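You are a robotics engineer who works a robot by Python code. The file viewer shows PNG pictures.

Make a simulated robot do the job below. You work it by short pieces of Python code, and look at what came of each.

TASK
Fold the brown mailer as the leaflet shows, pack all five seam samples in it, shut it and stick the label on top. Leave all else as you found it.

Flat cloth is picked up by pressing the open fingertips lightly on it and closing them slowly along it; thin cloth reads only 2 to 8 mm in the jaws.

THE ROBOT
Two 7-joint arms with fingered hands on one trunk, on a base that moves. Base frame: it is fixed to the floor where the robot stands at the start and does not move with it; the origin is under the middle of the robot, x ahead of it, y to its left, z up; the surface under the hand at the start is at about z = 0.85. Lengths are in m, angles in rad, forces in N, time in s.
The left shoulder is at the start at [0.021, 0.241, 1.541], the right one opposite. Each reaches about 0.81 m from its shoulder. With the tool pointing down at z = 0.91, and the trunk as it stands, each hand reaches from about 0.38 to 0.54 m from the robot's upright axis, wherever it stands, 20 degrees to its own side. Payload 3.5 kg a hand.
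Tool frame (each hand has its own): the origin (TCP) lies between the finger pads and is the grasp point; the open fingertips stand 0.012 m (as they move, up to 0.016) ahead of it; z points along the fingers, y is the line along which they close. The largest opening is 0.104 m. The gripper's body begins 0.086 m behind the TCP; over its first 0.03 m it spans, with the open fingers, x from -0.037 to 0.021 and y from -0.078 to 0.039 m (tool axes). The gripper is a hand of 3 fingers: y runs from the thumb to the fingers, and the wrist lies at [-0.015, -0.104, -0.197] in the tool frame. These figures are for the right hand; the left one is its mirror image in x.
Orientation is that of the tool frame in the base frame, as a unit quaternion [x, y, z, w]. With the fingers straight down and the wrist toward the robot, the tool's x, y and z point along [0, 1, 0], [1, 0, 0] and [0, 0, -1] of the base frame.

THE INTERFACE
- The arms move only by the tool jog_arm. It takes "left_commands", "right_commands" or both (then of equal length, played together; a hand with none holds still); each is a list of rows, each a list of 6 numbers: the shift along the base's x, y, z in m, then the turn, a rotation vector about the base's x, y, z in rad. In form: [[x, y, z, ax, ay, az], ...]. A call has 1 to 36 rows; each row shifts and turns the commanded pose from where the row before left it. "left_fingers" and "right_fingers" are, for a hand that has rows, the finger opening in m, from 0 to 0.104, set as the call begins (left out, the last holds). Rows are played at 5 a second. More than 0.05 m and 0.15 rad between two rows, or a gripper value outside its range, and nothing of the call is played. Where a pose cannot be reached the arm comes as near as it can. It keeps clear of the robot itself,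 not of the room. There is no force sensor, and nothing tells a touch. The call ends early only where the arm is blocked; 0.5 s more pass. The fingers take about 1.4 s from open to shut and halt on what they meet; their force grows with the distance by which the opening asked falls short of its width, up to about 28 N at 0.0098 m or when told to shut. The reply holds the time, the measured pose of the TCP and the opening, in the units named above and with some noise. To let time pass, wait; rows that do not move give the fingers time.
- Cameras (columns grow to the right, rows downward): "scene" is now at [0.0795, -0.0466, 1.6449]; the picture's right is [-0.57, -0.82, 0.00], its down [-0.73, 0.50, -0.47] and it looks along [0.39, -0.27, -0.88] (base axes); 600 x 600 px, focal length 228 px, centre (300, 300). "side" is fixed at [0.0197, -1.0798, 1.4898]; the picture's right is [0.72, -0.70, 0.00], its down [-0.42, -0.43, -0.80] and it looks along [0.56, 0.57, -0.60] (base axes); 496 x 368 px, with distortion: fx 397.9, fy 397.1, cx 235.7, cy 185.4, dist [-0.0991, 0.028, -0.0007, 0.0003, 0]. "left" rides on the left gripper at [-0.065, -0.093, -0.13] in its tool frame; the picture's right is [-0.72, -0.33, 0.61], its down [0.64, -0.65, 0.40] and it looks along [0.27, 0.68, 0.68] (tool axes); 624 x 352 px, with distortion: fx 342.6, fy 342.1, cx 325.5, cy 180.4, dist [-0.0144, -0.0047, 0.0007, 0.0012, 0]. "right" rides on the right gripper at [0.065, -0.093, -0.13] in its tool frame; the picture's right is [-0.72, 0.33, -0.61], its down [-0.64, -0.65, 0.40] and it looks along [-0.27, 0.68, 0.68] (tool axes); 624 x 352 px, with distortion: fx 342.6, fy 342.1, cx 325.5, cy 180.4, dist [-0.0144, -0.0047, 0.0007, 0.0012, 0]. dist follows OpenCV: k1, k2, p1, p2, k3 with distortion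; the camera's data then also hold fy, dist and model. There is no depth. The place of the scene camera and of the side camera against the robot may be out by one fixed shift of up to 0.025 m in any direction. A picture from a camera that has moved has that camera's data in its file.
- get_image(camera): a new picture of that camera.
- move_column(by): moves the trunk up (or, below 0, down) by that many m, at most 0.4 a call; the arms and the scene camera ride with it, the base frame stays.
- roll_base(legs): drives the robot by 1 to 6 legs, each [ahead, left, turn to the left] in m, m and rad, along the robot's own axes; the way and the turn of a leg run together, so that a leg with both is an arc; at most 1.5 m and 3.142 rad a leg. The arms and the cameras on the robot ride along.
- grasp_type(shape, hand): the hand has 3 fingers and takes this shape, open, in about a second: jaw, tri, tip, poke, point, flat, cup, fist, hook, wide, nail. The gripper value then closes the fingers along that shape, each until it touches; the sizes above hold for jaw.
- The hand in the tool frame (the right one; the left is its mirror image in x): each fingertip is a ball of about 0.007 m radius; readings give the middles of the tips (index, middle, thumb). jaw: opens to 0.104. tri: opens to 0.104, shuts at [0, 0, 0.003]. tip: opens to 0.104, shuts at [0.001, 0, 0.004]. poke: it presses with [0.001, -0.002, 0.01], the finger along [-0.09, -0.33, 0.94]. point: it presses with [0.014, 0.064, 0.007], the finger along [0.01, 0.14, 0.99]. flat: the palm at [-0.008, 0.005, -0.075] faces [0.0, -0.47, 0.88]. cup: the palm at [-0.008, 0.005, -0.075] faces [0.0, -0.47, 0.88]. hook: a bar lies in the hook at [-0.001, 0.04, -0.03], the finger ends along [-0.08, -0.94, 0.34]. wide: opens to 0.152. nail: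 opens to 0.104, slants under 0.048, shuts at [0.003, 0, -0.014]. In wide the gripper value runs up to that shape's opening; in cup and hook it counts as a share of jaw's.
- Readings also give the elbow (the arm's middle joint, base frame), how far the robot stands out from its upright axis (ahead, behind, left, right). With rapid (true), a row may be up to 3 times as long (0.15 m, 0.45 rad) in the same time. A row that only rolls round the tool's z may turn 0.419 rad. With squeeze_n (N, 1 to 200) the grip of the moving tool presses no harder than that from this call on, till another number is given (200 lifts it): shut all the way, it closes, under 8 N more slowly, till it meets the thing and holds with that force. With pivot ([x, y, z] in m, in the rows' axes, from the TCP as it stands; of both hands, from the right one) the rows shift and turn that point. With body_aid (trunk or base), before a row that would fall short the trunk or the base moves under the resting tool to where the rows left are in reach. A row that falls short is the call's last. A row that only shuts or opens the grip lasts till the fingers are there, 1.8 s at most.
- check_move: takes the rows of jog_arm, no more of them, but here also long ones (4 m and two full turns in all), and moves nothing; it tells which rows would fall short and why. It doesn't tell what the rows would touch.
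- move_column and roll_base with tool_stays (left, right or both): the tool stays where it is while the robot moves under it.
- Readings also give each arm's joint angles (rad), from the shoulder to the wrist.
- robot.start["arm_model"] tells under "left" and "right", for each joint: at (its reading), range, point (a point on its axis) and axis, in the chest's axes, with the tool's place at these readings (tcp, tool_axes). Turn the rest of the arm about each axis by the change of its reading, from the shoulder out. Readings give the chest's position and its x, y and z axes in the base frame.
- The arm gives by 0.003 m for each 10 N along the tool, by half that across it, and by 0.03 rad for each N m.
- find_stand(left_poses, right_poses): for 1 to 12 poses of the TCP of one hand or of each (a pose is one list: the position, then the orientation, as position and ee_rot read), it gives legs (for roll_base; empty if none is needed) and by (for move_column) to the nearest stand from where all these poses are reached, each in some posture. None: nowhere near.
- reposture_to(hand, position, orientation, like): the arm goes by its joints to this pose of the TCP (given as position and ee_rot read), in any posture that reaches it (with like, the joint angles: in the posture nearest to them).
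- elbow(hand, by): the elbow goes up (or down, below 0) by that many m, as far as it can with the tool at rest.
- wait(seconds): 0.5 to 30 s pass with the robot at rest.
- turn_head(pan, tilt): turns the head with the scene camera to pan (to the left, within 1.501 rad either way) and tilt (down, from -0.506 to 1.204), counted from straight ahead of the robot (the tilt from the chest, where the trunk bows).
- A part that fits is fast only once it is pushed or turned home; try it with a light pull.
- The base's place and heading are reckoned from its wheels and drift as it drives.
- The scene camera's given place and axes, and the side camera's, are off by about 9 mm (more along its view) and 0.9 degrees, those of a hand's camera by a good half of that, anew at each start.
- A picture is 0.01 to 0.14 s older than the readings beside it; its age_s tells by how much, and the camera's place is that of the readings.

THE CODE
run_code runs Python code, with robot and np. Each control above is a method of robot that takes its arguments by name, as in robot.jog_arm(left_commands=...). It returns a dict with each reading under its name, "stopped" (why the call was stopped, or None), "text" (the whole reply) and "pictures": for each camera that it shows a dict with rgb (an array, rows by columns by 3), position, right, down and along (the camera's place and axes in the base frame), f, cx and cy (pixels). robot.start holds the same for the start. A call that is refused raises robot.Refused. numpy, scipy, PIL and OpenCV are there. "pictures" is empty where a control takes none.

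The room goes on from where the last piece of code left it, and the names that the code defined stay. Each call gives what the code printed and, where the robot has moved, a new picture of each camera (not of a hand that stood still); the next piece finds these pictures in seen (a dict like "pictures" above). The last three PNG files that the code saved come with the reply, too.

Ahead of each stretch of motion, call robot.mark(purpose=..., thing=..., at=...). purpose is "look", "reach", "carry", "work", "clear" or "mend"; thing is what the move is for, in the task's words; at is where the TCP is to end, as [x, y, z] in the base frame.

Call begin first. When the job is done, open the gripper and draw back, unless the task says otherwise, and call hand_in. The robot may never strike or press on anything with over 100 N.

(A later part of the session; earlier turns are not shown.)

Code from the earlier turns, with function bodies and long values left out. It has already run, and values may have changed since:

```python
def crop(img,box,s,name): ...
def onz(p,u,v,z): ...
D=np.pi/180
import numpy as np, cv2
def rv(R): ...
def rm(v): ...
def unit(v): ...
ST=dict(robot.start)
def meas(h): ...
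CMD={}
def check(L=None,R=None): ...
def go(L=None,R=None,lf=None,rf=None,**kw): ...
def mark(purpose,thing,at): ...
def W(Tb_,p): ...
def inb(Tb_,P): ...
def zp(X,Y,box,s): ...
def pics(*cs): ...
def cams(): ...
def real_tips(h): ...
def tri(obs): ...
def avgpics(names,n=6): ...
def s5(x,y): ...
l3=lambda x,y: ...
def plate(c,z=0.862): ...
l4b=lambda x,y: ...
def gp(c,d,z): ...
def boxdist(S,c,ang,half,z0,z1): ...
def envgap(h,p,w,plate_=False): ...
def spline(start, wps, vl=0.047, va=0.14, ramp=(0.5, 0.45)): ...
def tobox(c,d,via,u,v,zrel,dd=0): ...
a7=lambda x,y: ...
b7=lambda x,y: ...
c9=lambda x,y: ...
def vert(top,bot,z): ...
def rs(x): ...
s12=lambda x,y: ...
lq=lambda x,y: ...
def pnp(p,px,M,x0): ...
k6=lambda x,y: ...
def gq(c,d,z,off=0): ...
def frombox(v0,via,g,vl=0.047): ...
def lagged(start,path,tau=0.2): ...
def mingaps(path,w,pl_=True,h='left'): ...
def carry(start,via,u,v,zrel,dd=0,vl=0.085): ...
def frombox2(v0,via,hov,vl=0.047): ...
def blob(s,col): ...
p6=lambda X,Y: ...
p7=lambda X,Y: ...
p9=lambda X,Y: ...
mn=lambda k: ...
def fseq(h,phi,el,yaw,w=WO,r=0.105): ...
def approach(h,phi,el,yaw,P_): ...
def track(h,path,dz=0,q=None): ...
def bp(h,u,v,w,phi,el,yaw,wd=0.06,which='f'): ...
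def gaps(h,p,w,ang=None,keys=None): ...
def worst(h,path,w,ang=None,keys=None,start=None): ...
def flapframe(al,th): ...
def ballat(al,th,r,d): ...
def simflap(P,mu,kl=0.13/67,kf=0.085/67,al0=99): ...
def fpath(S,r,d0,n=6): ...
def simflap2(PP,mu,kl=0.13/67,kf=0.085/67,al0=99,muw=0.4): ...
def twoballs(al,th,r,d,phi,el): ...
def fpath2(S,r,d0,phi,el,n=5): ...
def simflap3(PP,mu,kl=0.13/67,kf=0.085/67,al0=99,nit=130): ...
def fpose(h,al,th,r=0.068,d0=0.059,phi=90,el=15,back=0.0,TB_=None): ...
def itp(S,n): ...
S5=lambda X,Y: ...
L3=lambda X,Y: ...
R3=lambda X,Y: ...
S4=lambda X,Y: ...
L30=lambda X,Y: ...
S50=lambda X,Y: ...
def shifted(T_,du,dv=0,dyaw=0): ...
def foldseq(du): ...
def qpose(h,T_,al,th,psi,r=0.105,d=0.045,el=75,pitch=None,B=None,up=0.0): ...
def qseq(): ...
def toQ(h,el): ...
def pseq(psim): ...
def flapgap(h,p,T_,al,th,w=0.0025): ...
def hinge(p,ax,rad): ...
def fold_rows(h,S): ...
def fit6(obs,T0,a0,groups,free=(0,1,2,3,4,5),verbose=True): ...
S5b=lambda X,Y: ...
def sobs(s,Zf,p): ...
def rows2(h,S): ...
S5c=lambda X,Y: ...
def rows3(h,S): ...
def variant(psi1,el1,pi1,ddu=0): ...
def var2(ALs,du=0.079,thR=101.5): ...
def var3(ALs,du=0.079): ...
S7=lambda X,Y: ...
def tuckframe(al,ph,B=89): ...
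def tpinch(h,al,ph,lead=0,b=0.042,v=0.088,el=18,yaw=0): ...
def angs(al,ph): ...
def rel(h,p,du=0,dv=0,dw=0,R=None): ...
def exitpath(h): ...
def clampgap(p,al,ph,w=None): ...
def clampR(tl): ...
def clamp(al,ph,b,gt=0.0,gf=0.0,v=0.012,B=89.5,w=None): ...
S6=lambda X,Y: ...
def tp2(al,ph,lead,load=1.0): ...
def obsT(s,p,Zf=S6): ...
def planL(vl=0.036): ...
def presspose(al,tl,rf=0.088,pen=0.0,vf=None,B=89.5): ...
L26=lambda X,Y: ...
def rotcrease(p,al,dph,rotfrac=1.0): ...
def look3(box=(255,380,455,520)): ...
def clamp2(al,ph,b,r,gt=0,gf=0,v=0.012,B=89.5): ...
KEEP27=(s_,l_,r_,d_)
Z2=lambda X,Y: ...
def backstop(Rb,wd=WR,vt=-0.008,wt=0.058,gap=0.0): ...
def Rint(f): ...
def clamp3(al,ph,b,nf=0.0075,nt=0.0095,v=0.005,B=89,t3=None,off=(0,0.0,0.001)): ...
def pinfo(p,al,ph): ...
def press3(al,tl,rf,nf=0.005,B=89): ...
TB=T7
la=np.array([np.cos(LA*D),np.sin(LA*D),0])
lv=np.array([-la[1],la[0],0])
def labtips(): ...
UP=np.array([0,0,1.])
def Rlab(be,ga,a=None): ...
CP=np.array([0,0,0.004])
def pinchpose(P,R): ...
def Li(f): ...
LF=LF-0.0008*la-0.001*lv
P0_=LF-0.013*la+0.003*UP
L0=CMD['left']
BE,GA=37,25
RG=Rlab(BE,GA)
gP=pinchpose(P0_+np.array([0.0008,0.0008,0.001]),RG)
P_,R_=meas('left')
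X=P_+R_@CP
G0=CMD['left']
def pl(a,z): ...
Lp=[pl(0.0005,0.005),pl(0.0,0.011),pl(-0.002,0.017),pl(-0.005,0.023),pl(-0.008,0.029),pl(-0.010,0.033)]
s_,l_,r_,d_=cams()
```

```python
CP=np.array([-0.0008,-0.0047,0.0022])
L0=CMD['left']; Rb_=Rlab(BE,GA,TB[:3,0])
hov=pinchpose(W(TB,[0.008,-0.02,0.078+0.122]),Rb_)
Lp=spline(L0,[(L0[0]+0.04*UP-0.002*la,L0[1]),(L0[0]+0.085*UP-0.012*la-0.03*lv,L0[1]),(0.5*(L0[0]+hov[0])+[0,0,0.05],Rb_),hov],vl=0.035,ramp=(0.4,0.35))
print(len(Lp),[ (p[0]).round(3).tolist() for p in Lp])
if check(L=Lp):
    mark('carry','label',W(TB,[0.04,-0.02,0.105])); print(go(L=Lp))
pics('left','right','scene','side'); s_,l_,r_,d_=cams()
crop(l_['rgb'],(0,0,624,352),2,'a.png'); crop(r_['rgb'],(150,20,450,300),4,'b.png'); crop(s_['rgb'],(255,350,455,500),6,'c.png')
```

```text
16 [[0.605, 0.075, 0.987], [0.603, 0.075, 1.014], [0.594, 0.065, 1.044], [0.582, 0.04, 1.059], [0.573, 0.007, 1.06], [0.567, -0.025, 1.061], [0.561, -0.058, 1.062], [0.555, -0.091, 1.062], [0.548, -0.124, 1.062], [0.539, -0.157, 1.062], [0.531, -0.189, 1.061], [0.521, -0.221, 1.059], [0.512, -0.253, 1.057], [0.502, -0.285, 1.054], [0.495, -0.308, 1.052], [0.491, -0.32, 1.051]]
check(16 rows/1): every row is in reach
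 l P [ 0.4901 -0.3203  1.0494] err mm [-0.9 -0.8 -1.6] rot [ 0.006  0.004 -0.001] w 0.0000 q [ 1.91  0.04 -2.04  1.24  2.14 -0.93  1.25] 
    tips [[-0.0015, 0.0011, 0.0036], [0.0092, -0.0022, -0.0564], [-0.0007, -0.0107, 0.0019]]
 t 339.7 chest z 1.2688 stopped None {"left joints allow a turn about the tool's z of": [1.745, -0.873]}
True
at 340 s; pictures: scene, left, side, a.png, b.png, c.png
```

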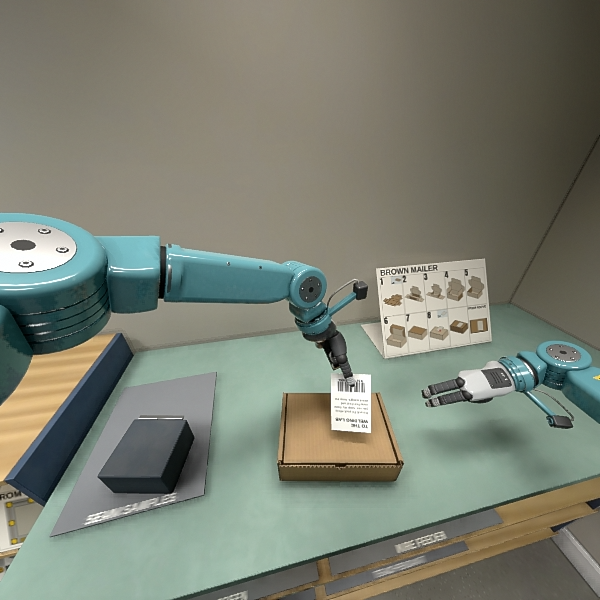

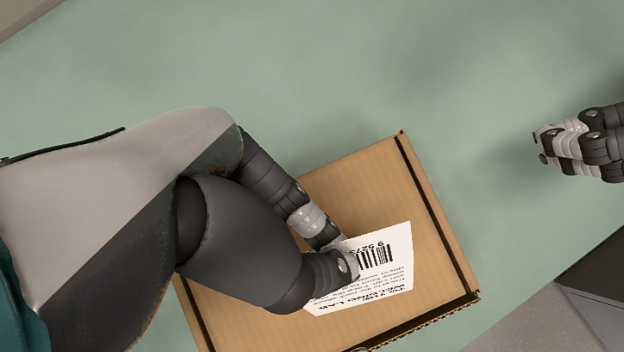

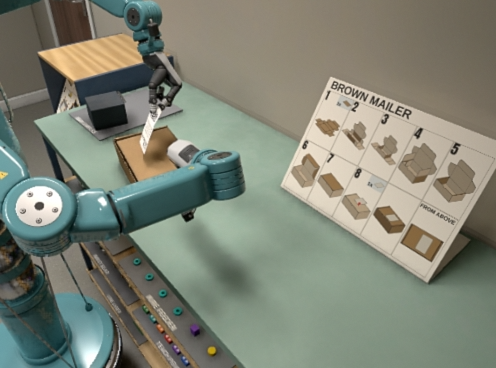

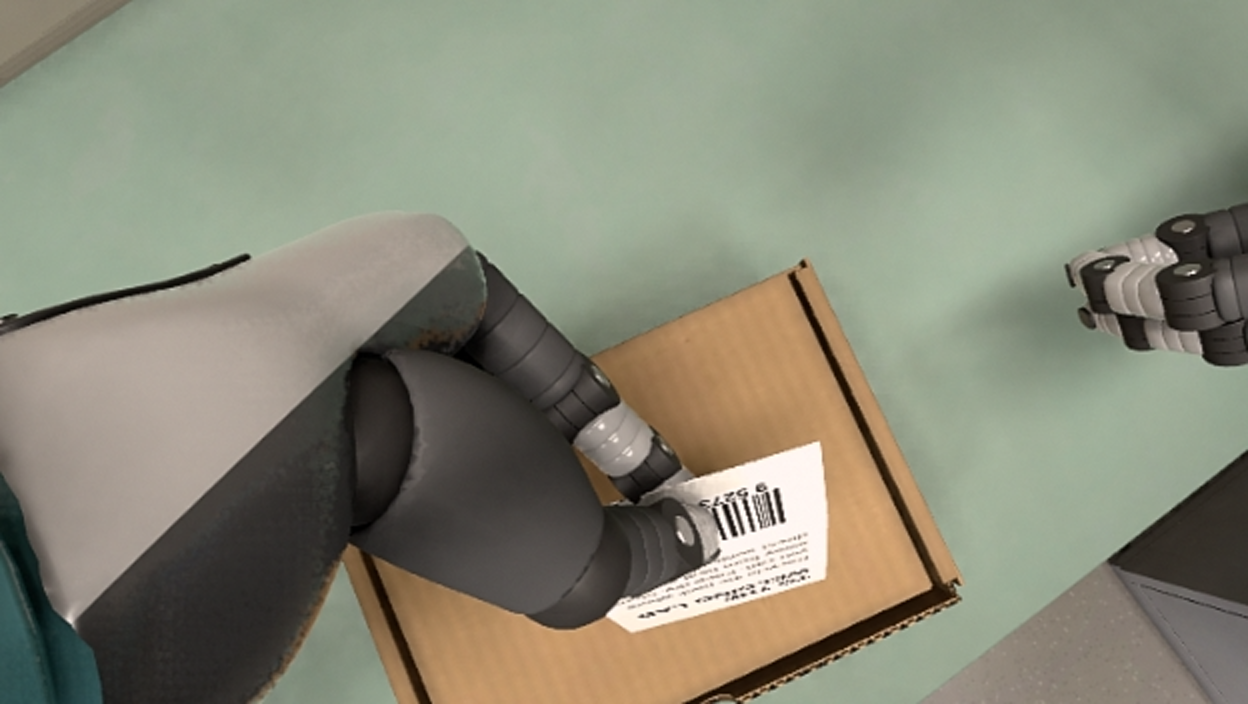

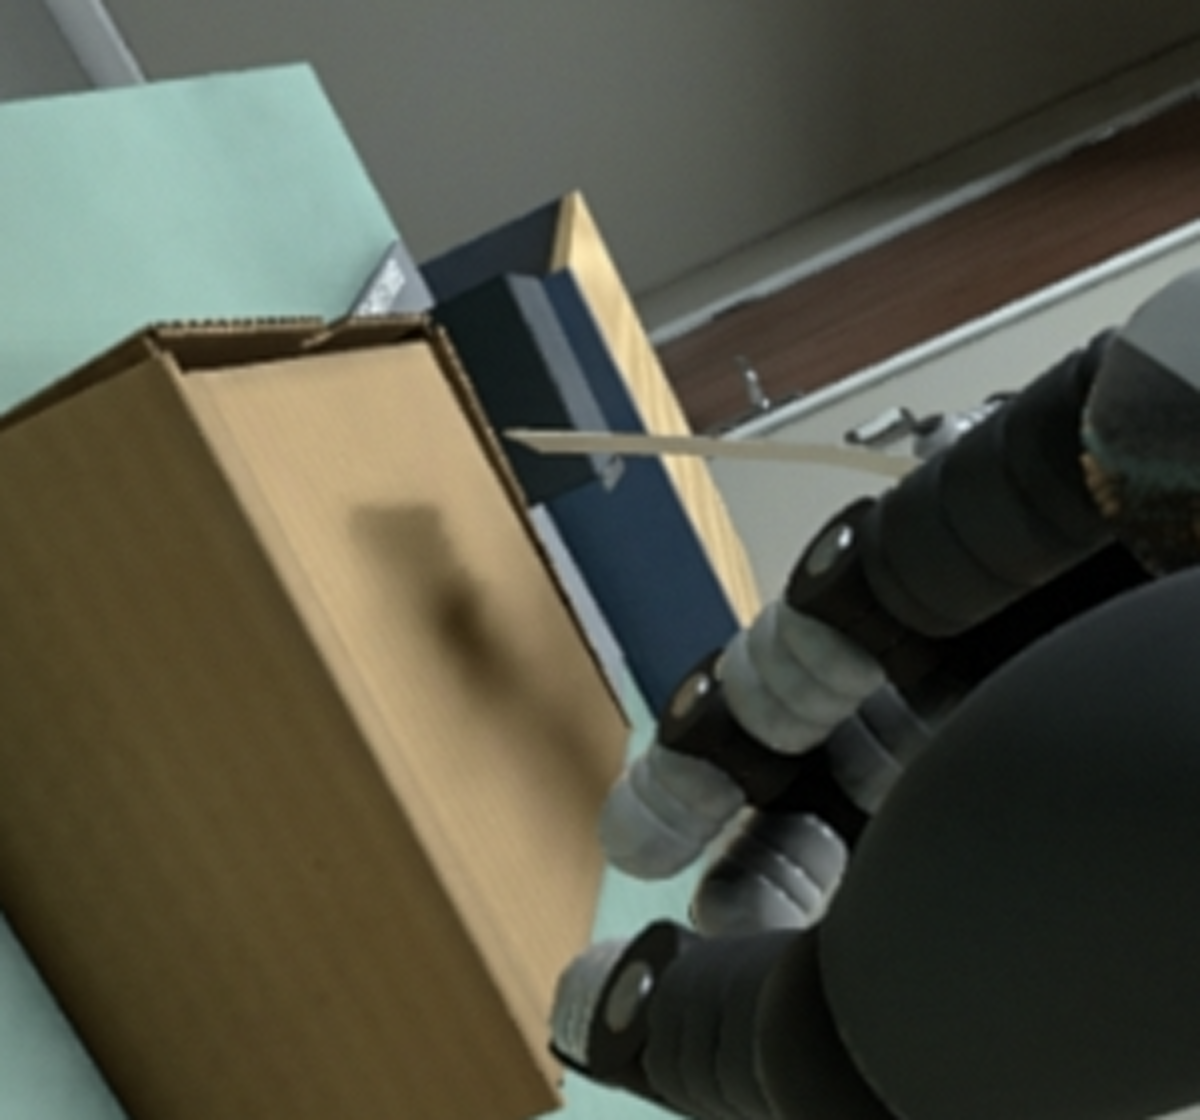

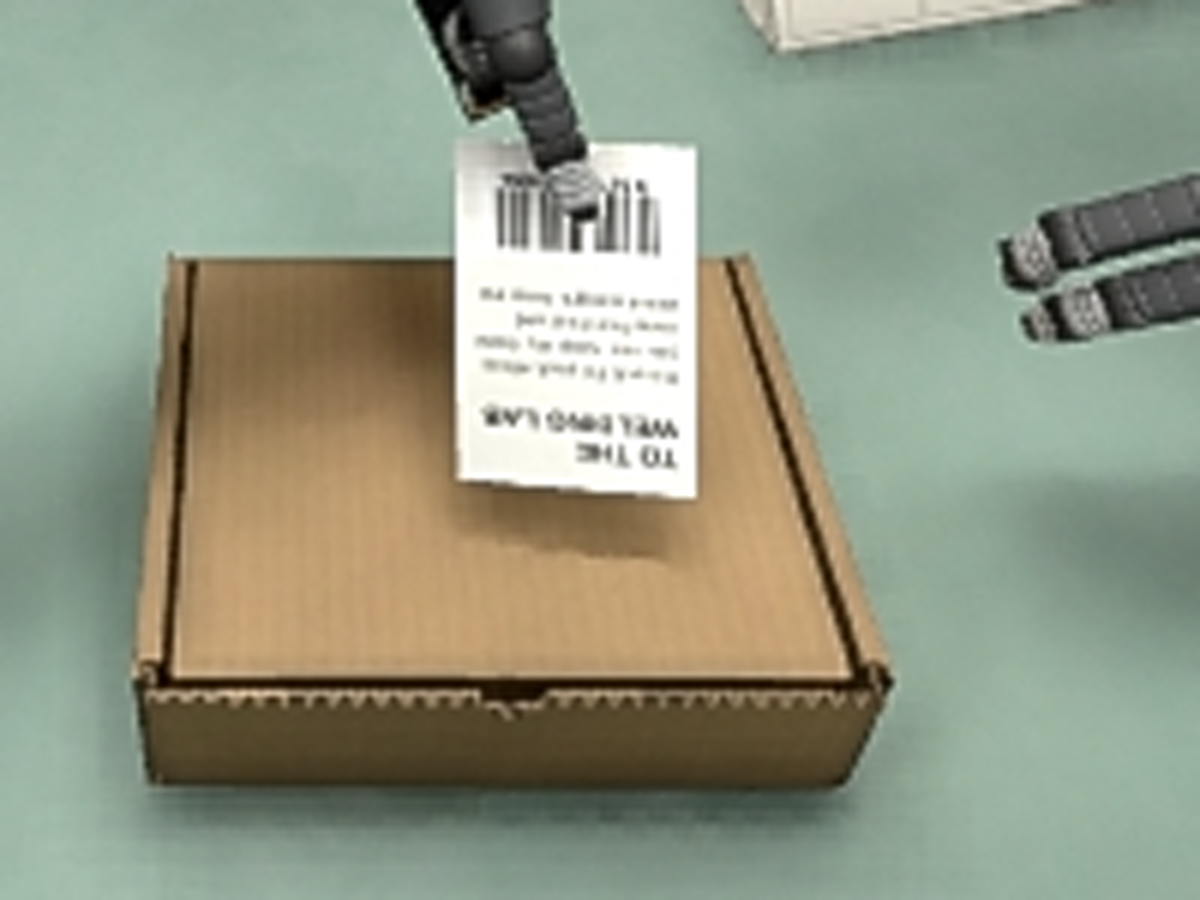

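```python
avgpics(['left','right','scene','side'],4); s_,l_,r_,d_=cams(); KEEP39=(s_,l_,r_,d_)
crop(s_['rgb'],(320,365,385,445),14,'a.png'); crop(l_['rgb'],(290,200,430,330),8,'b.png'); crop(d_['rgb'],(105,85,195,185),11,'c.png')
```

```text
at 340 s; pictures: a.png, b.png, c.png
```

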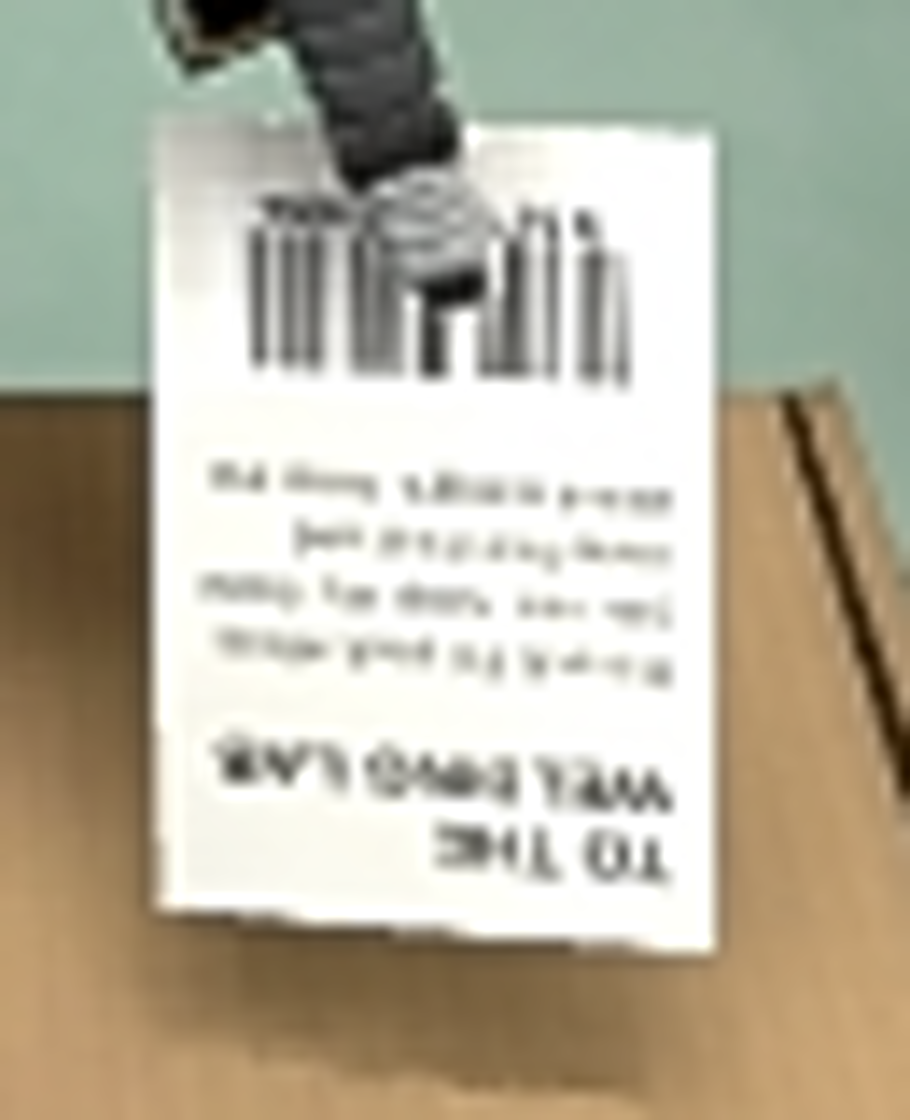

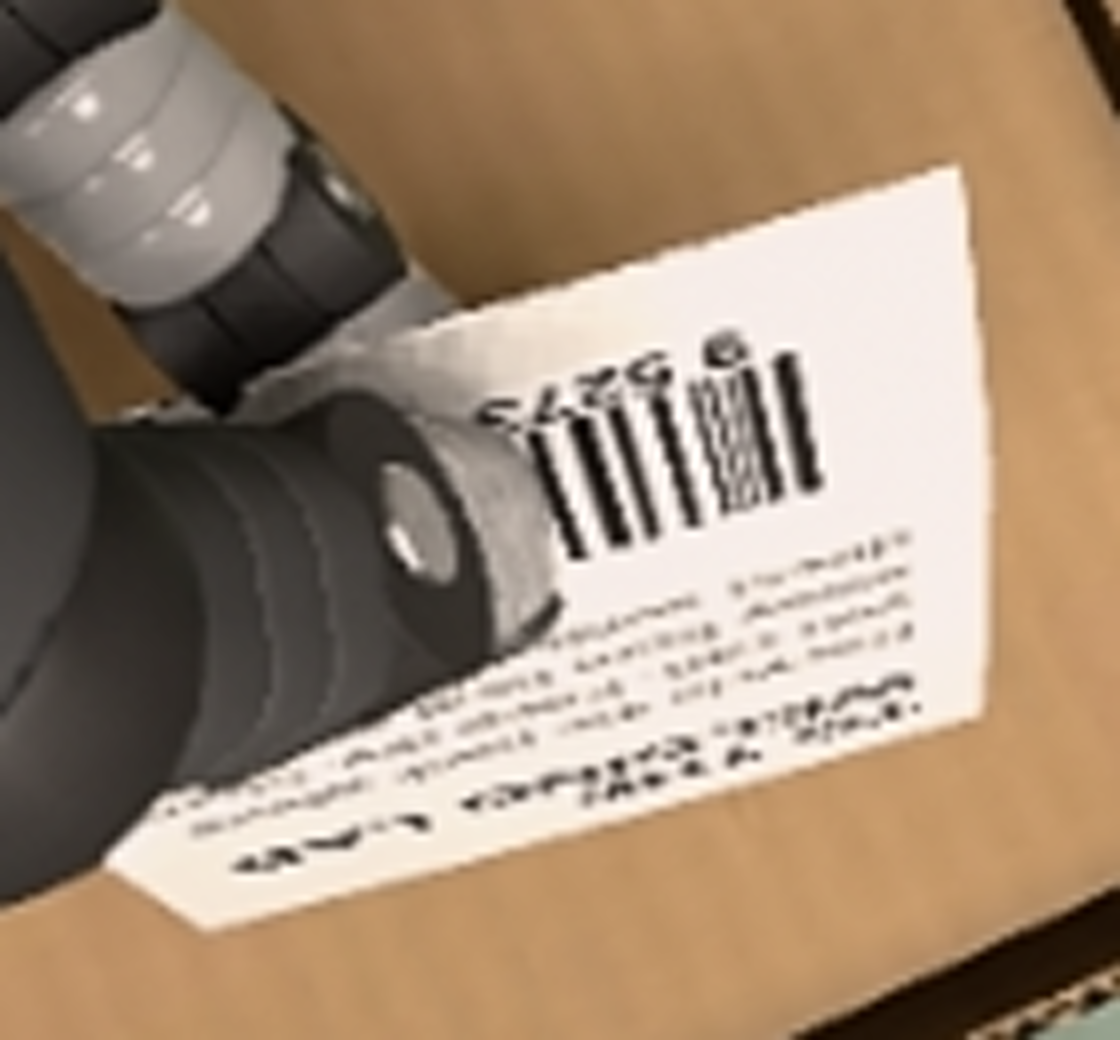

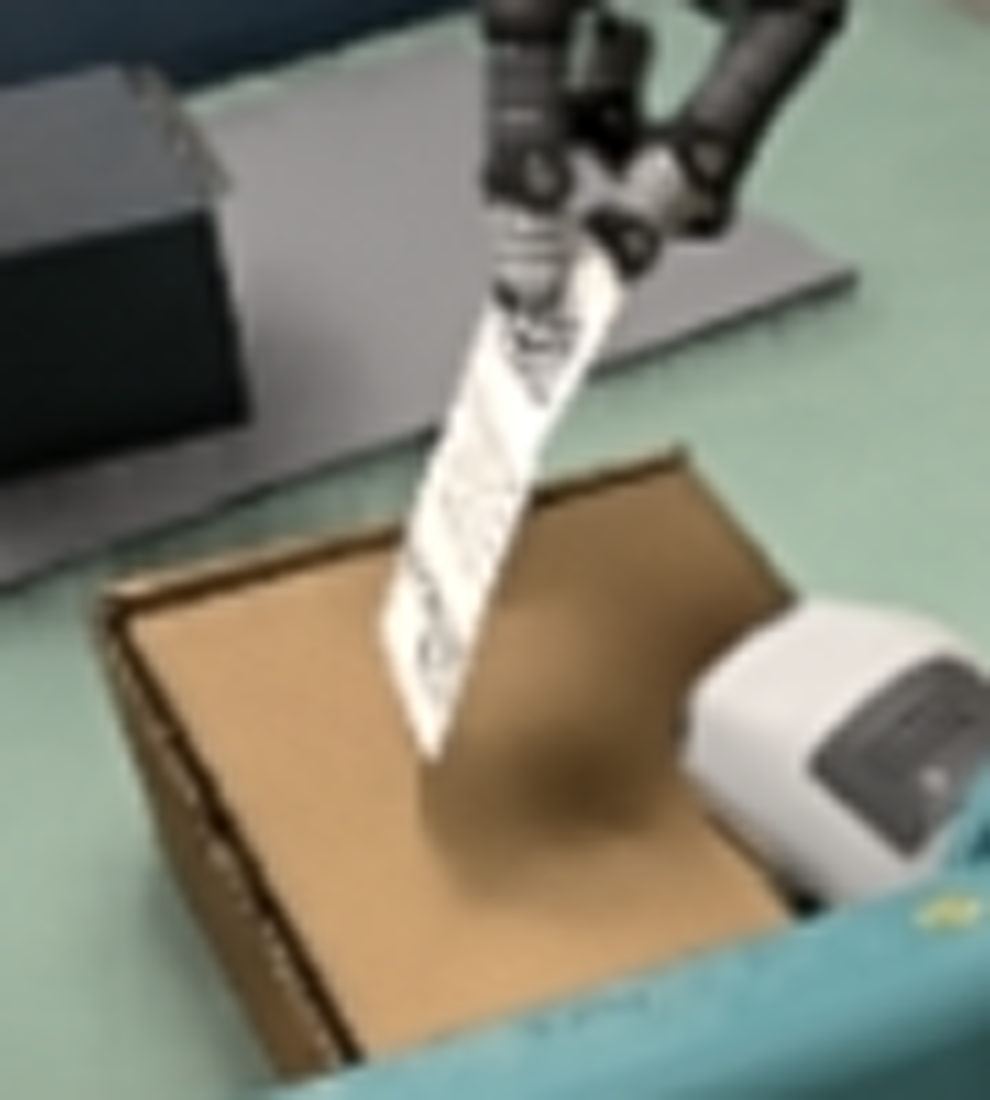

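```python
zs=lambda X,Y:zp(X,Y,(320,365),14); zl=lambda X,Y:zp(X,Y,(290,200),8); zd=lambda X,Y:zp(X,Y,(105,85),11); zr=lambda X,Y:zp(X,Y,(150,20),4); z6=lambda X,Y:zp(X,Y,(255,350),6)
OB={'NR':[(s_,zs(716,952)),(l_,zl(981,716)),(r_,zr(500,431)),(d_,zd(432,768))],'NL':[(s_,zs(160,910)),(l_,zl(207,932)),(r_,zr(540,451)),(d_,zd(380,630))],'FR':[(s_,zs(716,133)),(l_,zl(959,163)),(d_,zd(627,288))],
 'lidFR':[(s_,z6(853,679)),(l_,Z2(934,587)),(r_,zr(186,373))],'lidBR':[(s_,z6(724,260)),(l_,Z2(786,271))],'lidFL':[(s_,z6(172,677)),(r_,zr(423,339)),(d_,zd(130,620))]}
for k,o in OB.items():
    for sel in ([0,1],list(range(len(o)))):
        X,e=tri([o[i] for i in sel]); print(k,sel,inb(TB,X).round(4),np.round(e,4))
zl_=0.9305
for nm,px in[('FR',z6(853,679)),('FL',z6(172,677)),('BR',z6(724,260)),('BL',z6(197,261))]: print(nm,inb(TB,onz(s_,*px,zl_)).round(4))
for nm,px in[('FR',Z2(934,587)),('BR',Z2(786,271)),('L1',Z2(372,557)),('L2',Z2(431,700)),('B1',Z2(592,357)),('F1',Z2(705,697))]: print('L',nm,inb(TB,onz(l_,*px,zl_)).round(4))
print(real_tips('left'))
```

```text
NR [0, 1] [-0.0438 -0.0604  0.1155] [0.0008 0.0008]
NR [0, 1, 2, 3] [-0.0443 -0.061   0.1138] [0.0013 0.0012 0.0017 0.0027]
NL [0, 1] [-0.0338  0.0146  0.1077] [0.0003 0.0003]
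NL [0, 1, 2, 3] [-0.0343  0.0143  0.1076] [0.0008 0.0003 0.0022 0.0028]
FR [0, 1] [ 0.0123 -0.059   0.2176] [0.001 0.001]
FR [0, 1, 2] [ 0.0131 -0.0599  0.2148] [0.0015 0.0015 0.0009]
lidFR [0, 1] [-0.0779 -0.1078  0.0725] [0.0014 0.0014]
lidFR [0, 1, 2] [-0.0778 -0.1066  0.0762] [0.0021 0.0017 0.0011]
lidBR [0, 1] [ 0.0721 -0.1073  0.0792] [0.0009 0.0009]
lidBR [0, 1] [ 0.0721 -0.1073  0.0792] [0.0009 0.0009]
lidFL [0, 1] [-0.0788  0.1097  0.0758] [0.0002 0.0002]
lidFL [0, 1, 2] [-0.0783  0.109   0.074 ] [0.0008 0.002  0.0024]
FR [-0.0803 -0.1072  0.078 ]
FL [-0.0799  0.1095  0.078 ]
BR [ 0.073  -0.1086  0.078 ]
BL [0.0728 0.1093 0.078 ]
L FR [-0.0757 -0.1049  0.078 ]
L BR [ 0.0724 -0.1067  0.078 ]
L L1 [0.0324 0.1071 0.078 ]
L L2 [-0.0318  0.1061  0.078 ]
L B1 [ 0.0725 -0.013   0.078 ]
L F1 [-0.0767  0.0013  0.078 ]
[[ 0.0114 -0.0222  0.1941]
 [ 0.039   0.0126  0.2359]
 [ 0.0027 -0.0208  0.2022]]
at 340 s; pictures: none, as the robot has not moved
```

```python
from scipy.optimize import minimize
def elastica(h,th0,Lg,Ls=0.0995,N=10,x0=None):
    ds=Ls/N
    def xy(th): return np.cumsum(np.cos(th))*ds, -np.cumsum(np.sin(th))*ds
    def E(th):
        k=np.diff(np.r_[th0*D,th]); w=np.ones(N); w[0]=2; x,y=xy(th); yy=0.5*(np.r_[0,y[:-1]]+y)
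        return ((w*k**2).sum()/(2*ds)+yy.sum()*ds/Lg**3)*0.01
    s=minimize(E,np.full(N,th0*D) if x0 is None else x0,constraints=[{'type':'ineq','fun':lambda th:(xy(th)[1]+h)*100}],method='SLSQP',options={'ftol':1e-12,'maxiter':300})
    return (*xy(s.x),s.x)
for Lg in(0.06,0.07,0.08,0.09):
    x,y,th=elastica(1,53,Lg); print(Lg,round(x[-1],4),round(y[-1],4),np.degrees(th[[0,-1]]).round(0))
x0=None; EL={}
for h in(0.087,0.082,0.075,0.065,0.055,0.045,0.041,0.035,0.028,0.022,0.018):
    x,y,th=elastica(h,53,0.07,x0=x0); x0=th; EL[h]=x[-1]; print(h,round(x[-1],4),np.degrees(th).round(0),((y+h)*1000).round(1)[-5:])
```

```text
0.06 0.0401 -0.0907 [56. 70.]
0.07 0.0459 -0.0881 [55. 65.]
0.08 0.0498 -0.086 [54. 62.]
0.09 0.0525 -0.0845 [54. 60.]
0.087 0.048 [55. 58. 60. 61. 62. 63. 63. 63. 63. 63.] [35.5 26.7 17.8  8.9  0. ]
0.082 0.0563 [54. 55. 56. 56. 56. 56. 56. 55. 55. 55.] [32.7 24.5 16.3  8.1  0. ]
0.075 0.0652 [53. 53. 52. 51. 50. 48. 47. 46. 45. 45.] [28.5 21.2 14.1  7.   0. ]
0.065 0.0745 [52. 50. 47. 44. 42. 39. 37. 35. 33. 32.] [22.4 16.5 10.8  5.3  0. ]
0.055 0.0811 [51. 47. 43. 39. 35. 31. 27. 25. 23. 22.] [16.3 11.7  7.5  3.7  0. ]
0.045 0.0859 [50. 44. 39. 33. 28. 23. 19. 15. 13. 12.] [10.1  6.9  4.3  2.   0. ]
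0.041 0.0874 [50. 43. 37. 31. 25. 20. 16. 12.  9.  8.] [7.7 5.  3.  1.4 0. ]
0.035 0.0892 [49. 42. 35. 28. 22. 16. 11.  7.  4.  2.] [4.1 2.3 1.1 0.4 0. ]
0.028 0.0913 [48. 39. 31. 23. 15. 10.  5.  2. -0. -0.] [1.1 0.3 0.  0.  0. ]
0.022 0.0932 [47. 35. 25. 16.  9.  4.  1. -0.  0. -0.] [0.1 0.  0.  0.  0. ]
0.018 0.0944 [45. 31. 19. 10.  4.  0. -0.  0.  0.  0.] [0. 0. 0. 0. 0.]
at 340 s; pictures: none, as the robot has not moved
```

```python
NRb=np.array([-0.0440,-0.0607,0.1148]); NLb=np.array([-0.0340,0.0144,0.1077])
P_,R_=meas('left'); CP=0.5*(np.array(ST['left_fingertips'][0])+np.array(ST['left_fingertips'][2])); Pb=inb(TB,P_+R_@CP)
ed=unit(NLb-NRb); dd=0.5*(NLb+NRb)-Pb; print(Pb.round(4),dd.round(4))
# turn that makes the edge parallel to v
ax=np.cross(ed,[0,1,0]); Rc=rm(unit(ax)*np.arcsin(np.linalg.norm(ax))); print(np.degrees(rv(Rc)).round(1),(Rc@dd).round(4))
Rlay=TB[:3,:3]@Rc@TB[:3,:3].T@CMD['left'][1]; dl=Rc@dd
UN,VC=-0.0595,-0.02
errL=P_-CMD['left'][0]
def laypose(h,x,dv=0.0): 
    p=pinchpose(W(TB,[UN+x,VC+dv,0.0785+h]),Rlay); return (p[0]-errL,p[1])
t1=laypose(-dl[2]+0.008,-dl[0],-dl[1])
Lp=spline(CMD['left'],[t1],vl=0.012,va=0.06,ramp=(0.5,0.4))
chk=Lp+[laypose(h,x) for h,x in EL.items()]
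print(len(Lp),check(L=chk))
```

```text
[ 0.0071 -0.0215  0.1982] [-0.0461 -0.0016 -0.0869]
[5.4 0.  7.6] [-0.046   0.0004 -0.087 ]
check(16 rows/1): every row is in reach
5 True
at 340 s; pictures: scene, side
```

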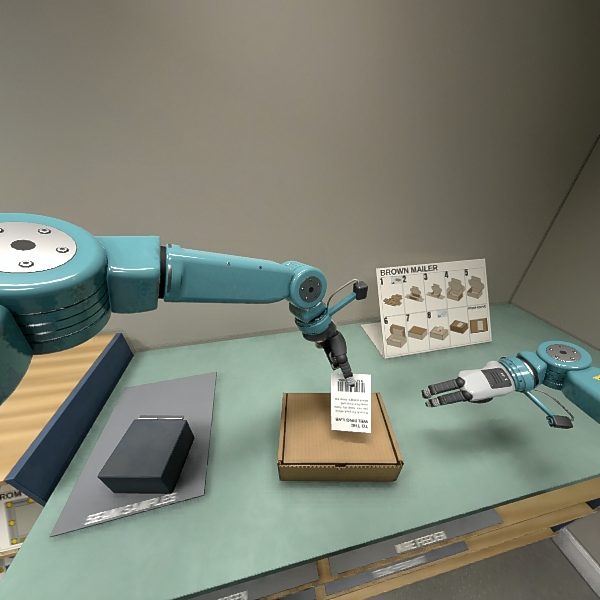

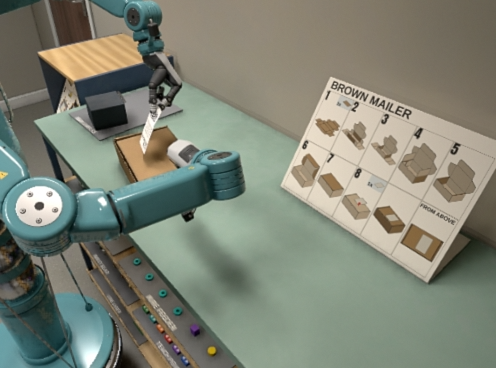

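```python
avgpics(['side'],10); d_=cams()[3]
src=np.float32([zp(991,231,(0,0),3),zp(1488,417,(0,0),3),zp(1286,851,(0,0),3),zp(843,558,(0,0),3)])
crop(d_['rgb'],(330,175,460,275),10,'a.png')
K=KEEP27[1]; crop(K['rgb'],(320,15,430,125),10,'b.png')
```

```text
at 340 s; pictures: a.png, b.png
```

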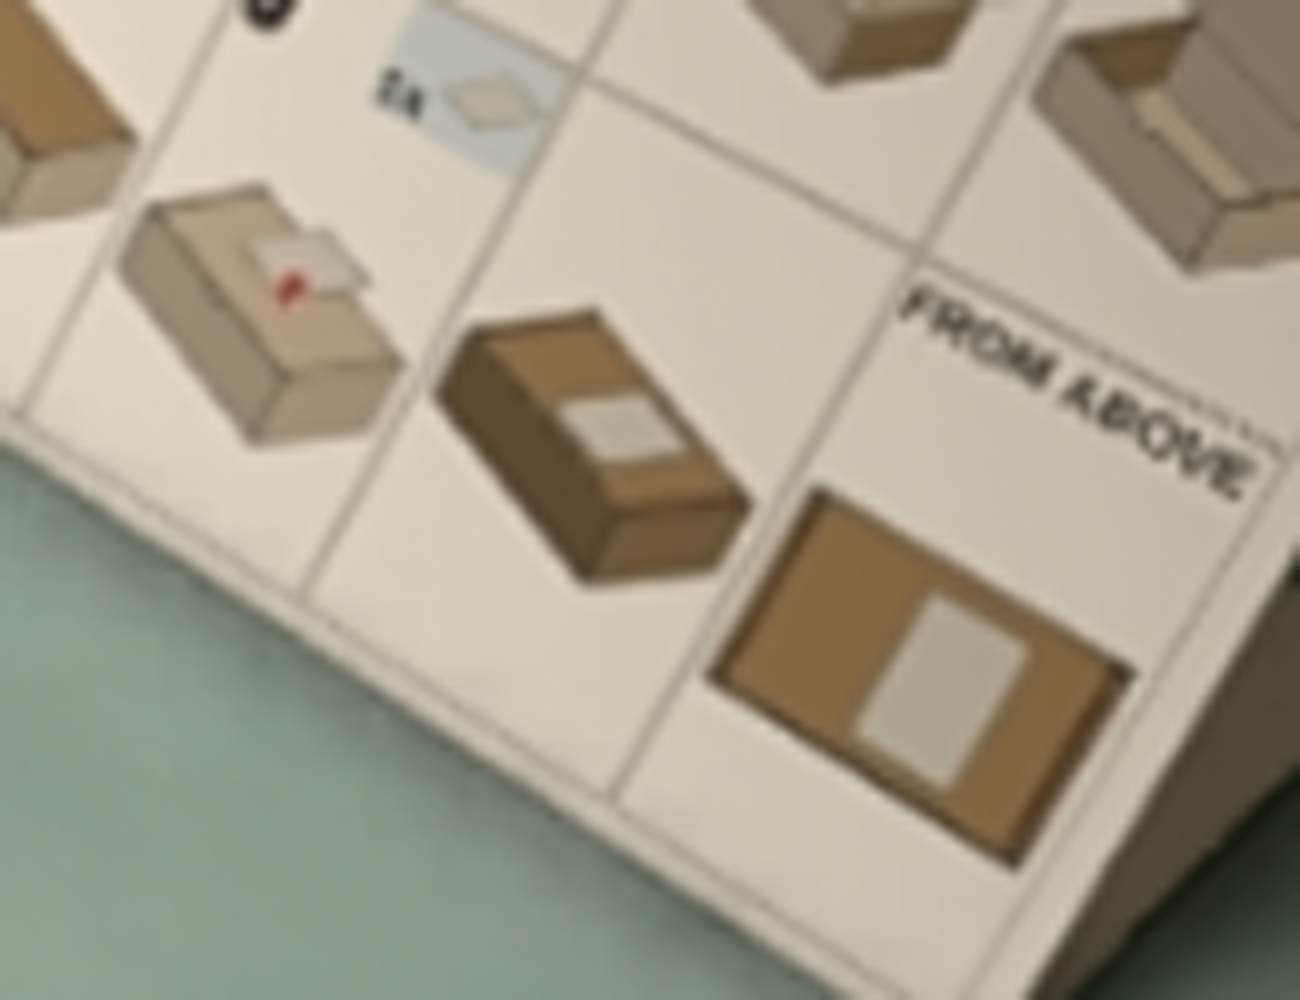

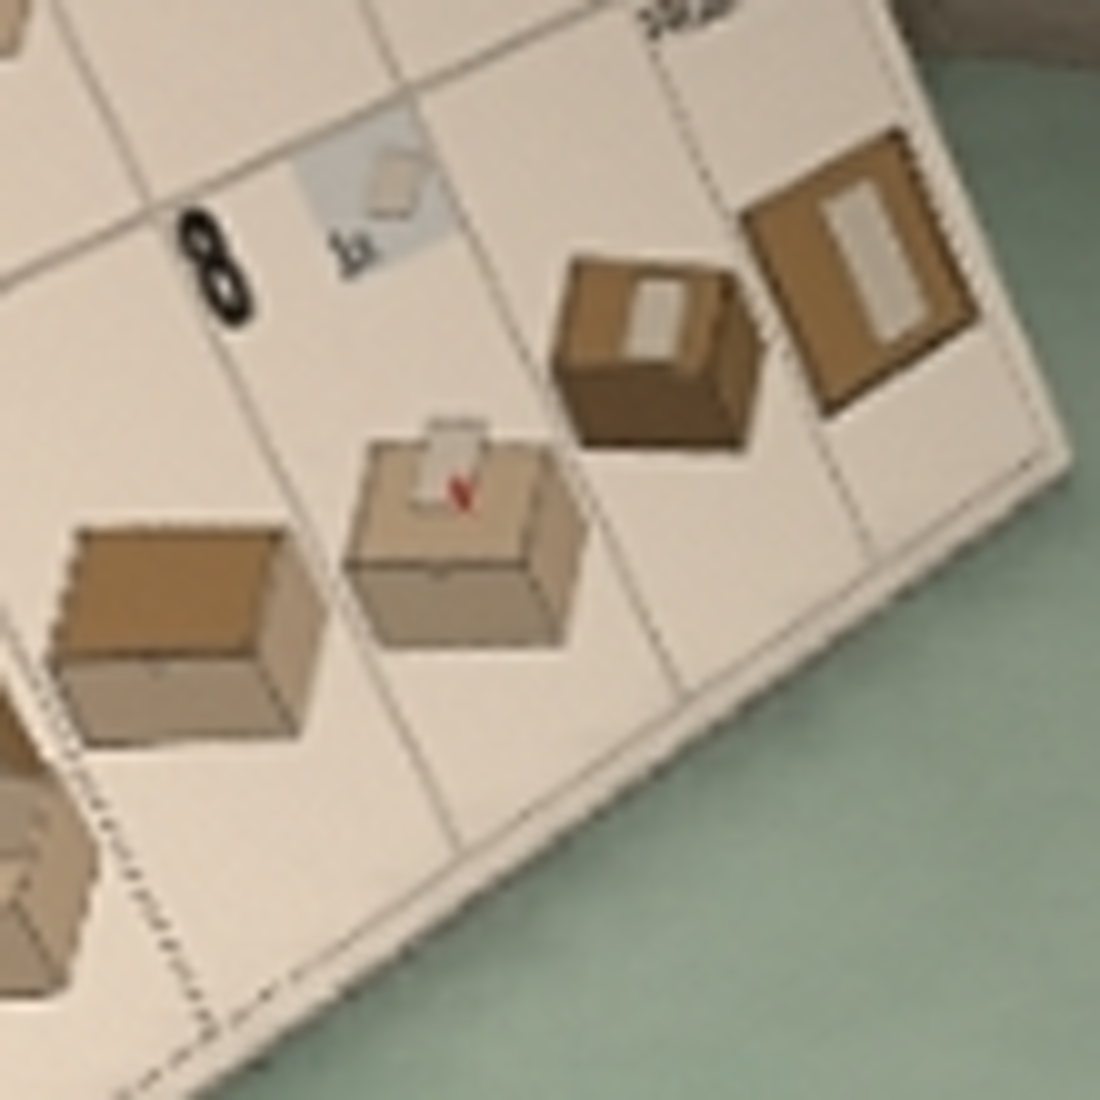

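```python
Hm=cv2.getPerspectiveTransform(np.float32([(818,483),(1138,673),(1016,873),(705,677)]),np.float32([(0.078,0.121),(0.078,-0.121),(-0.083,-0.121),(-0.083,0.121)]))
q=cv2.perspectiveTransform(np.float32([[(935,593),(1030,650),(945,797),(852,738)]]),Hm)[0]; print(q.round(4),q.mean(0).round(4))
mark('carry','label',W(TB,[0.035,-0.02,0.105])); print(go(L=Lp))
avgpics(['left','right','scene','side'],3); s_,l_,r_,d_=cams(); KEEP40=(s_,l_,r_,d_)
crop(s_['rgb'],(320,380,385,460),14,'a.png'); crop(l_['rgb'],(290,200,430,330),8,'b.png'); crop(r_['rgb'],(150,20,450,300),4,'c.png')
print(real_tips('left'))
```

```text
[[ 0.0537  0.0165]
 [ 0.0537 -0.0552]
 [-0.0644 -0.0572]
 [-0.0639  0.0147]] [-0.0052 -0.0203]
 l P [ 0.4704 -0.312   1.0251] err mm [-1.   0.  -1.5] rot [ 0.006  0.007 -0.001] w 0.0000 q [ 1.92  0.03 -2.06  1.37  1.98 -0.92  1.57] 
    tips [[-0.0015, 0.0011, 0.0036], [0.0092, -0.0022, -0.0564], [-0.0007, -0.0107, 0.0019]]
 t 341.2 chest z 1.2657 stopped None {"left joints allow a turn about the tool's z of": [2.094, -0.873]}
True
[[-0.0095 -0.0194  0.1696]
 [ 0.0137  0.0146  0.2146]
 [-0.0182 -0.0199  0.1777]]
at 341 s; pictures: scene, left, side, a.png, b.png, c.png
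```

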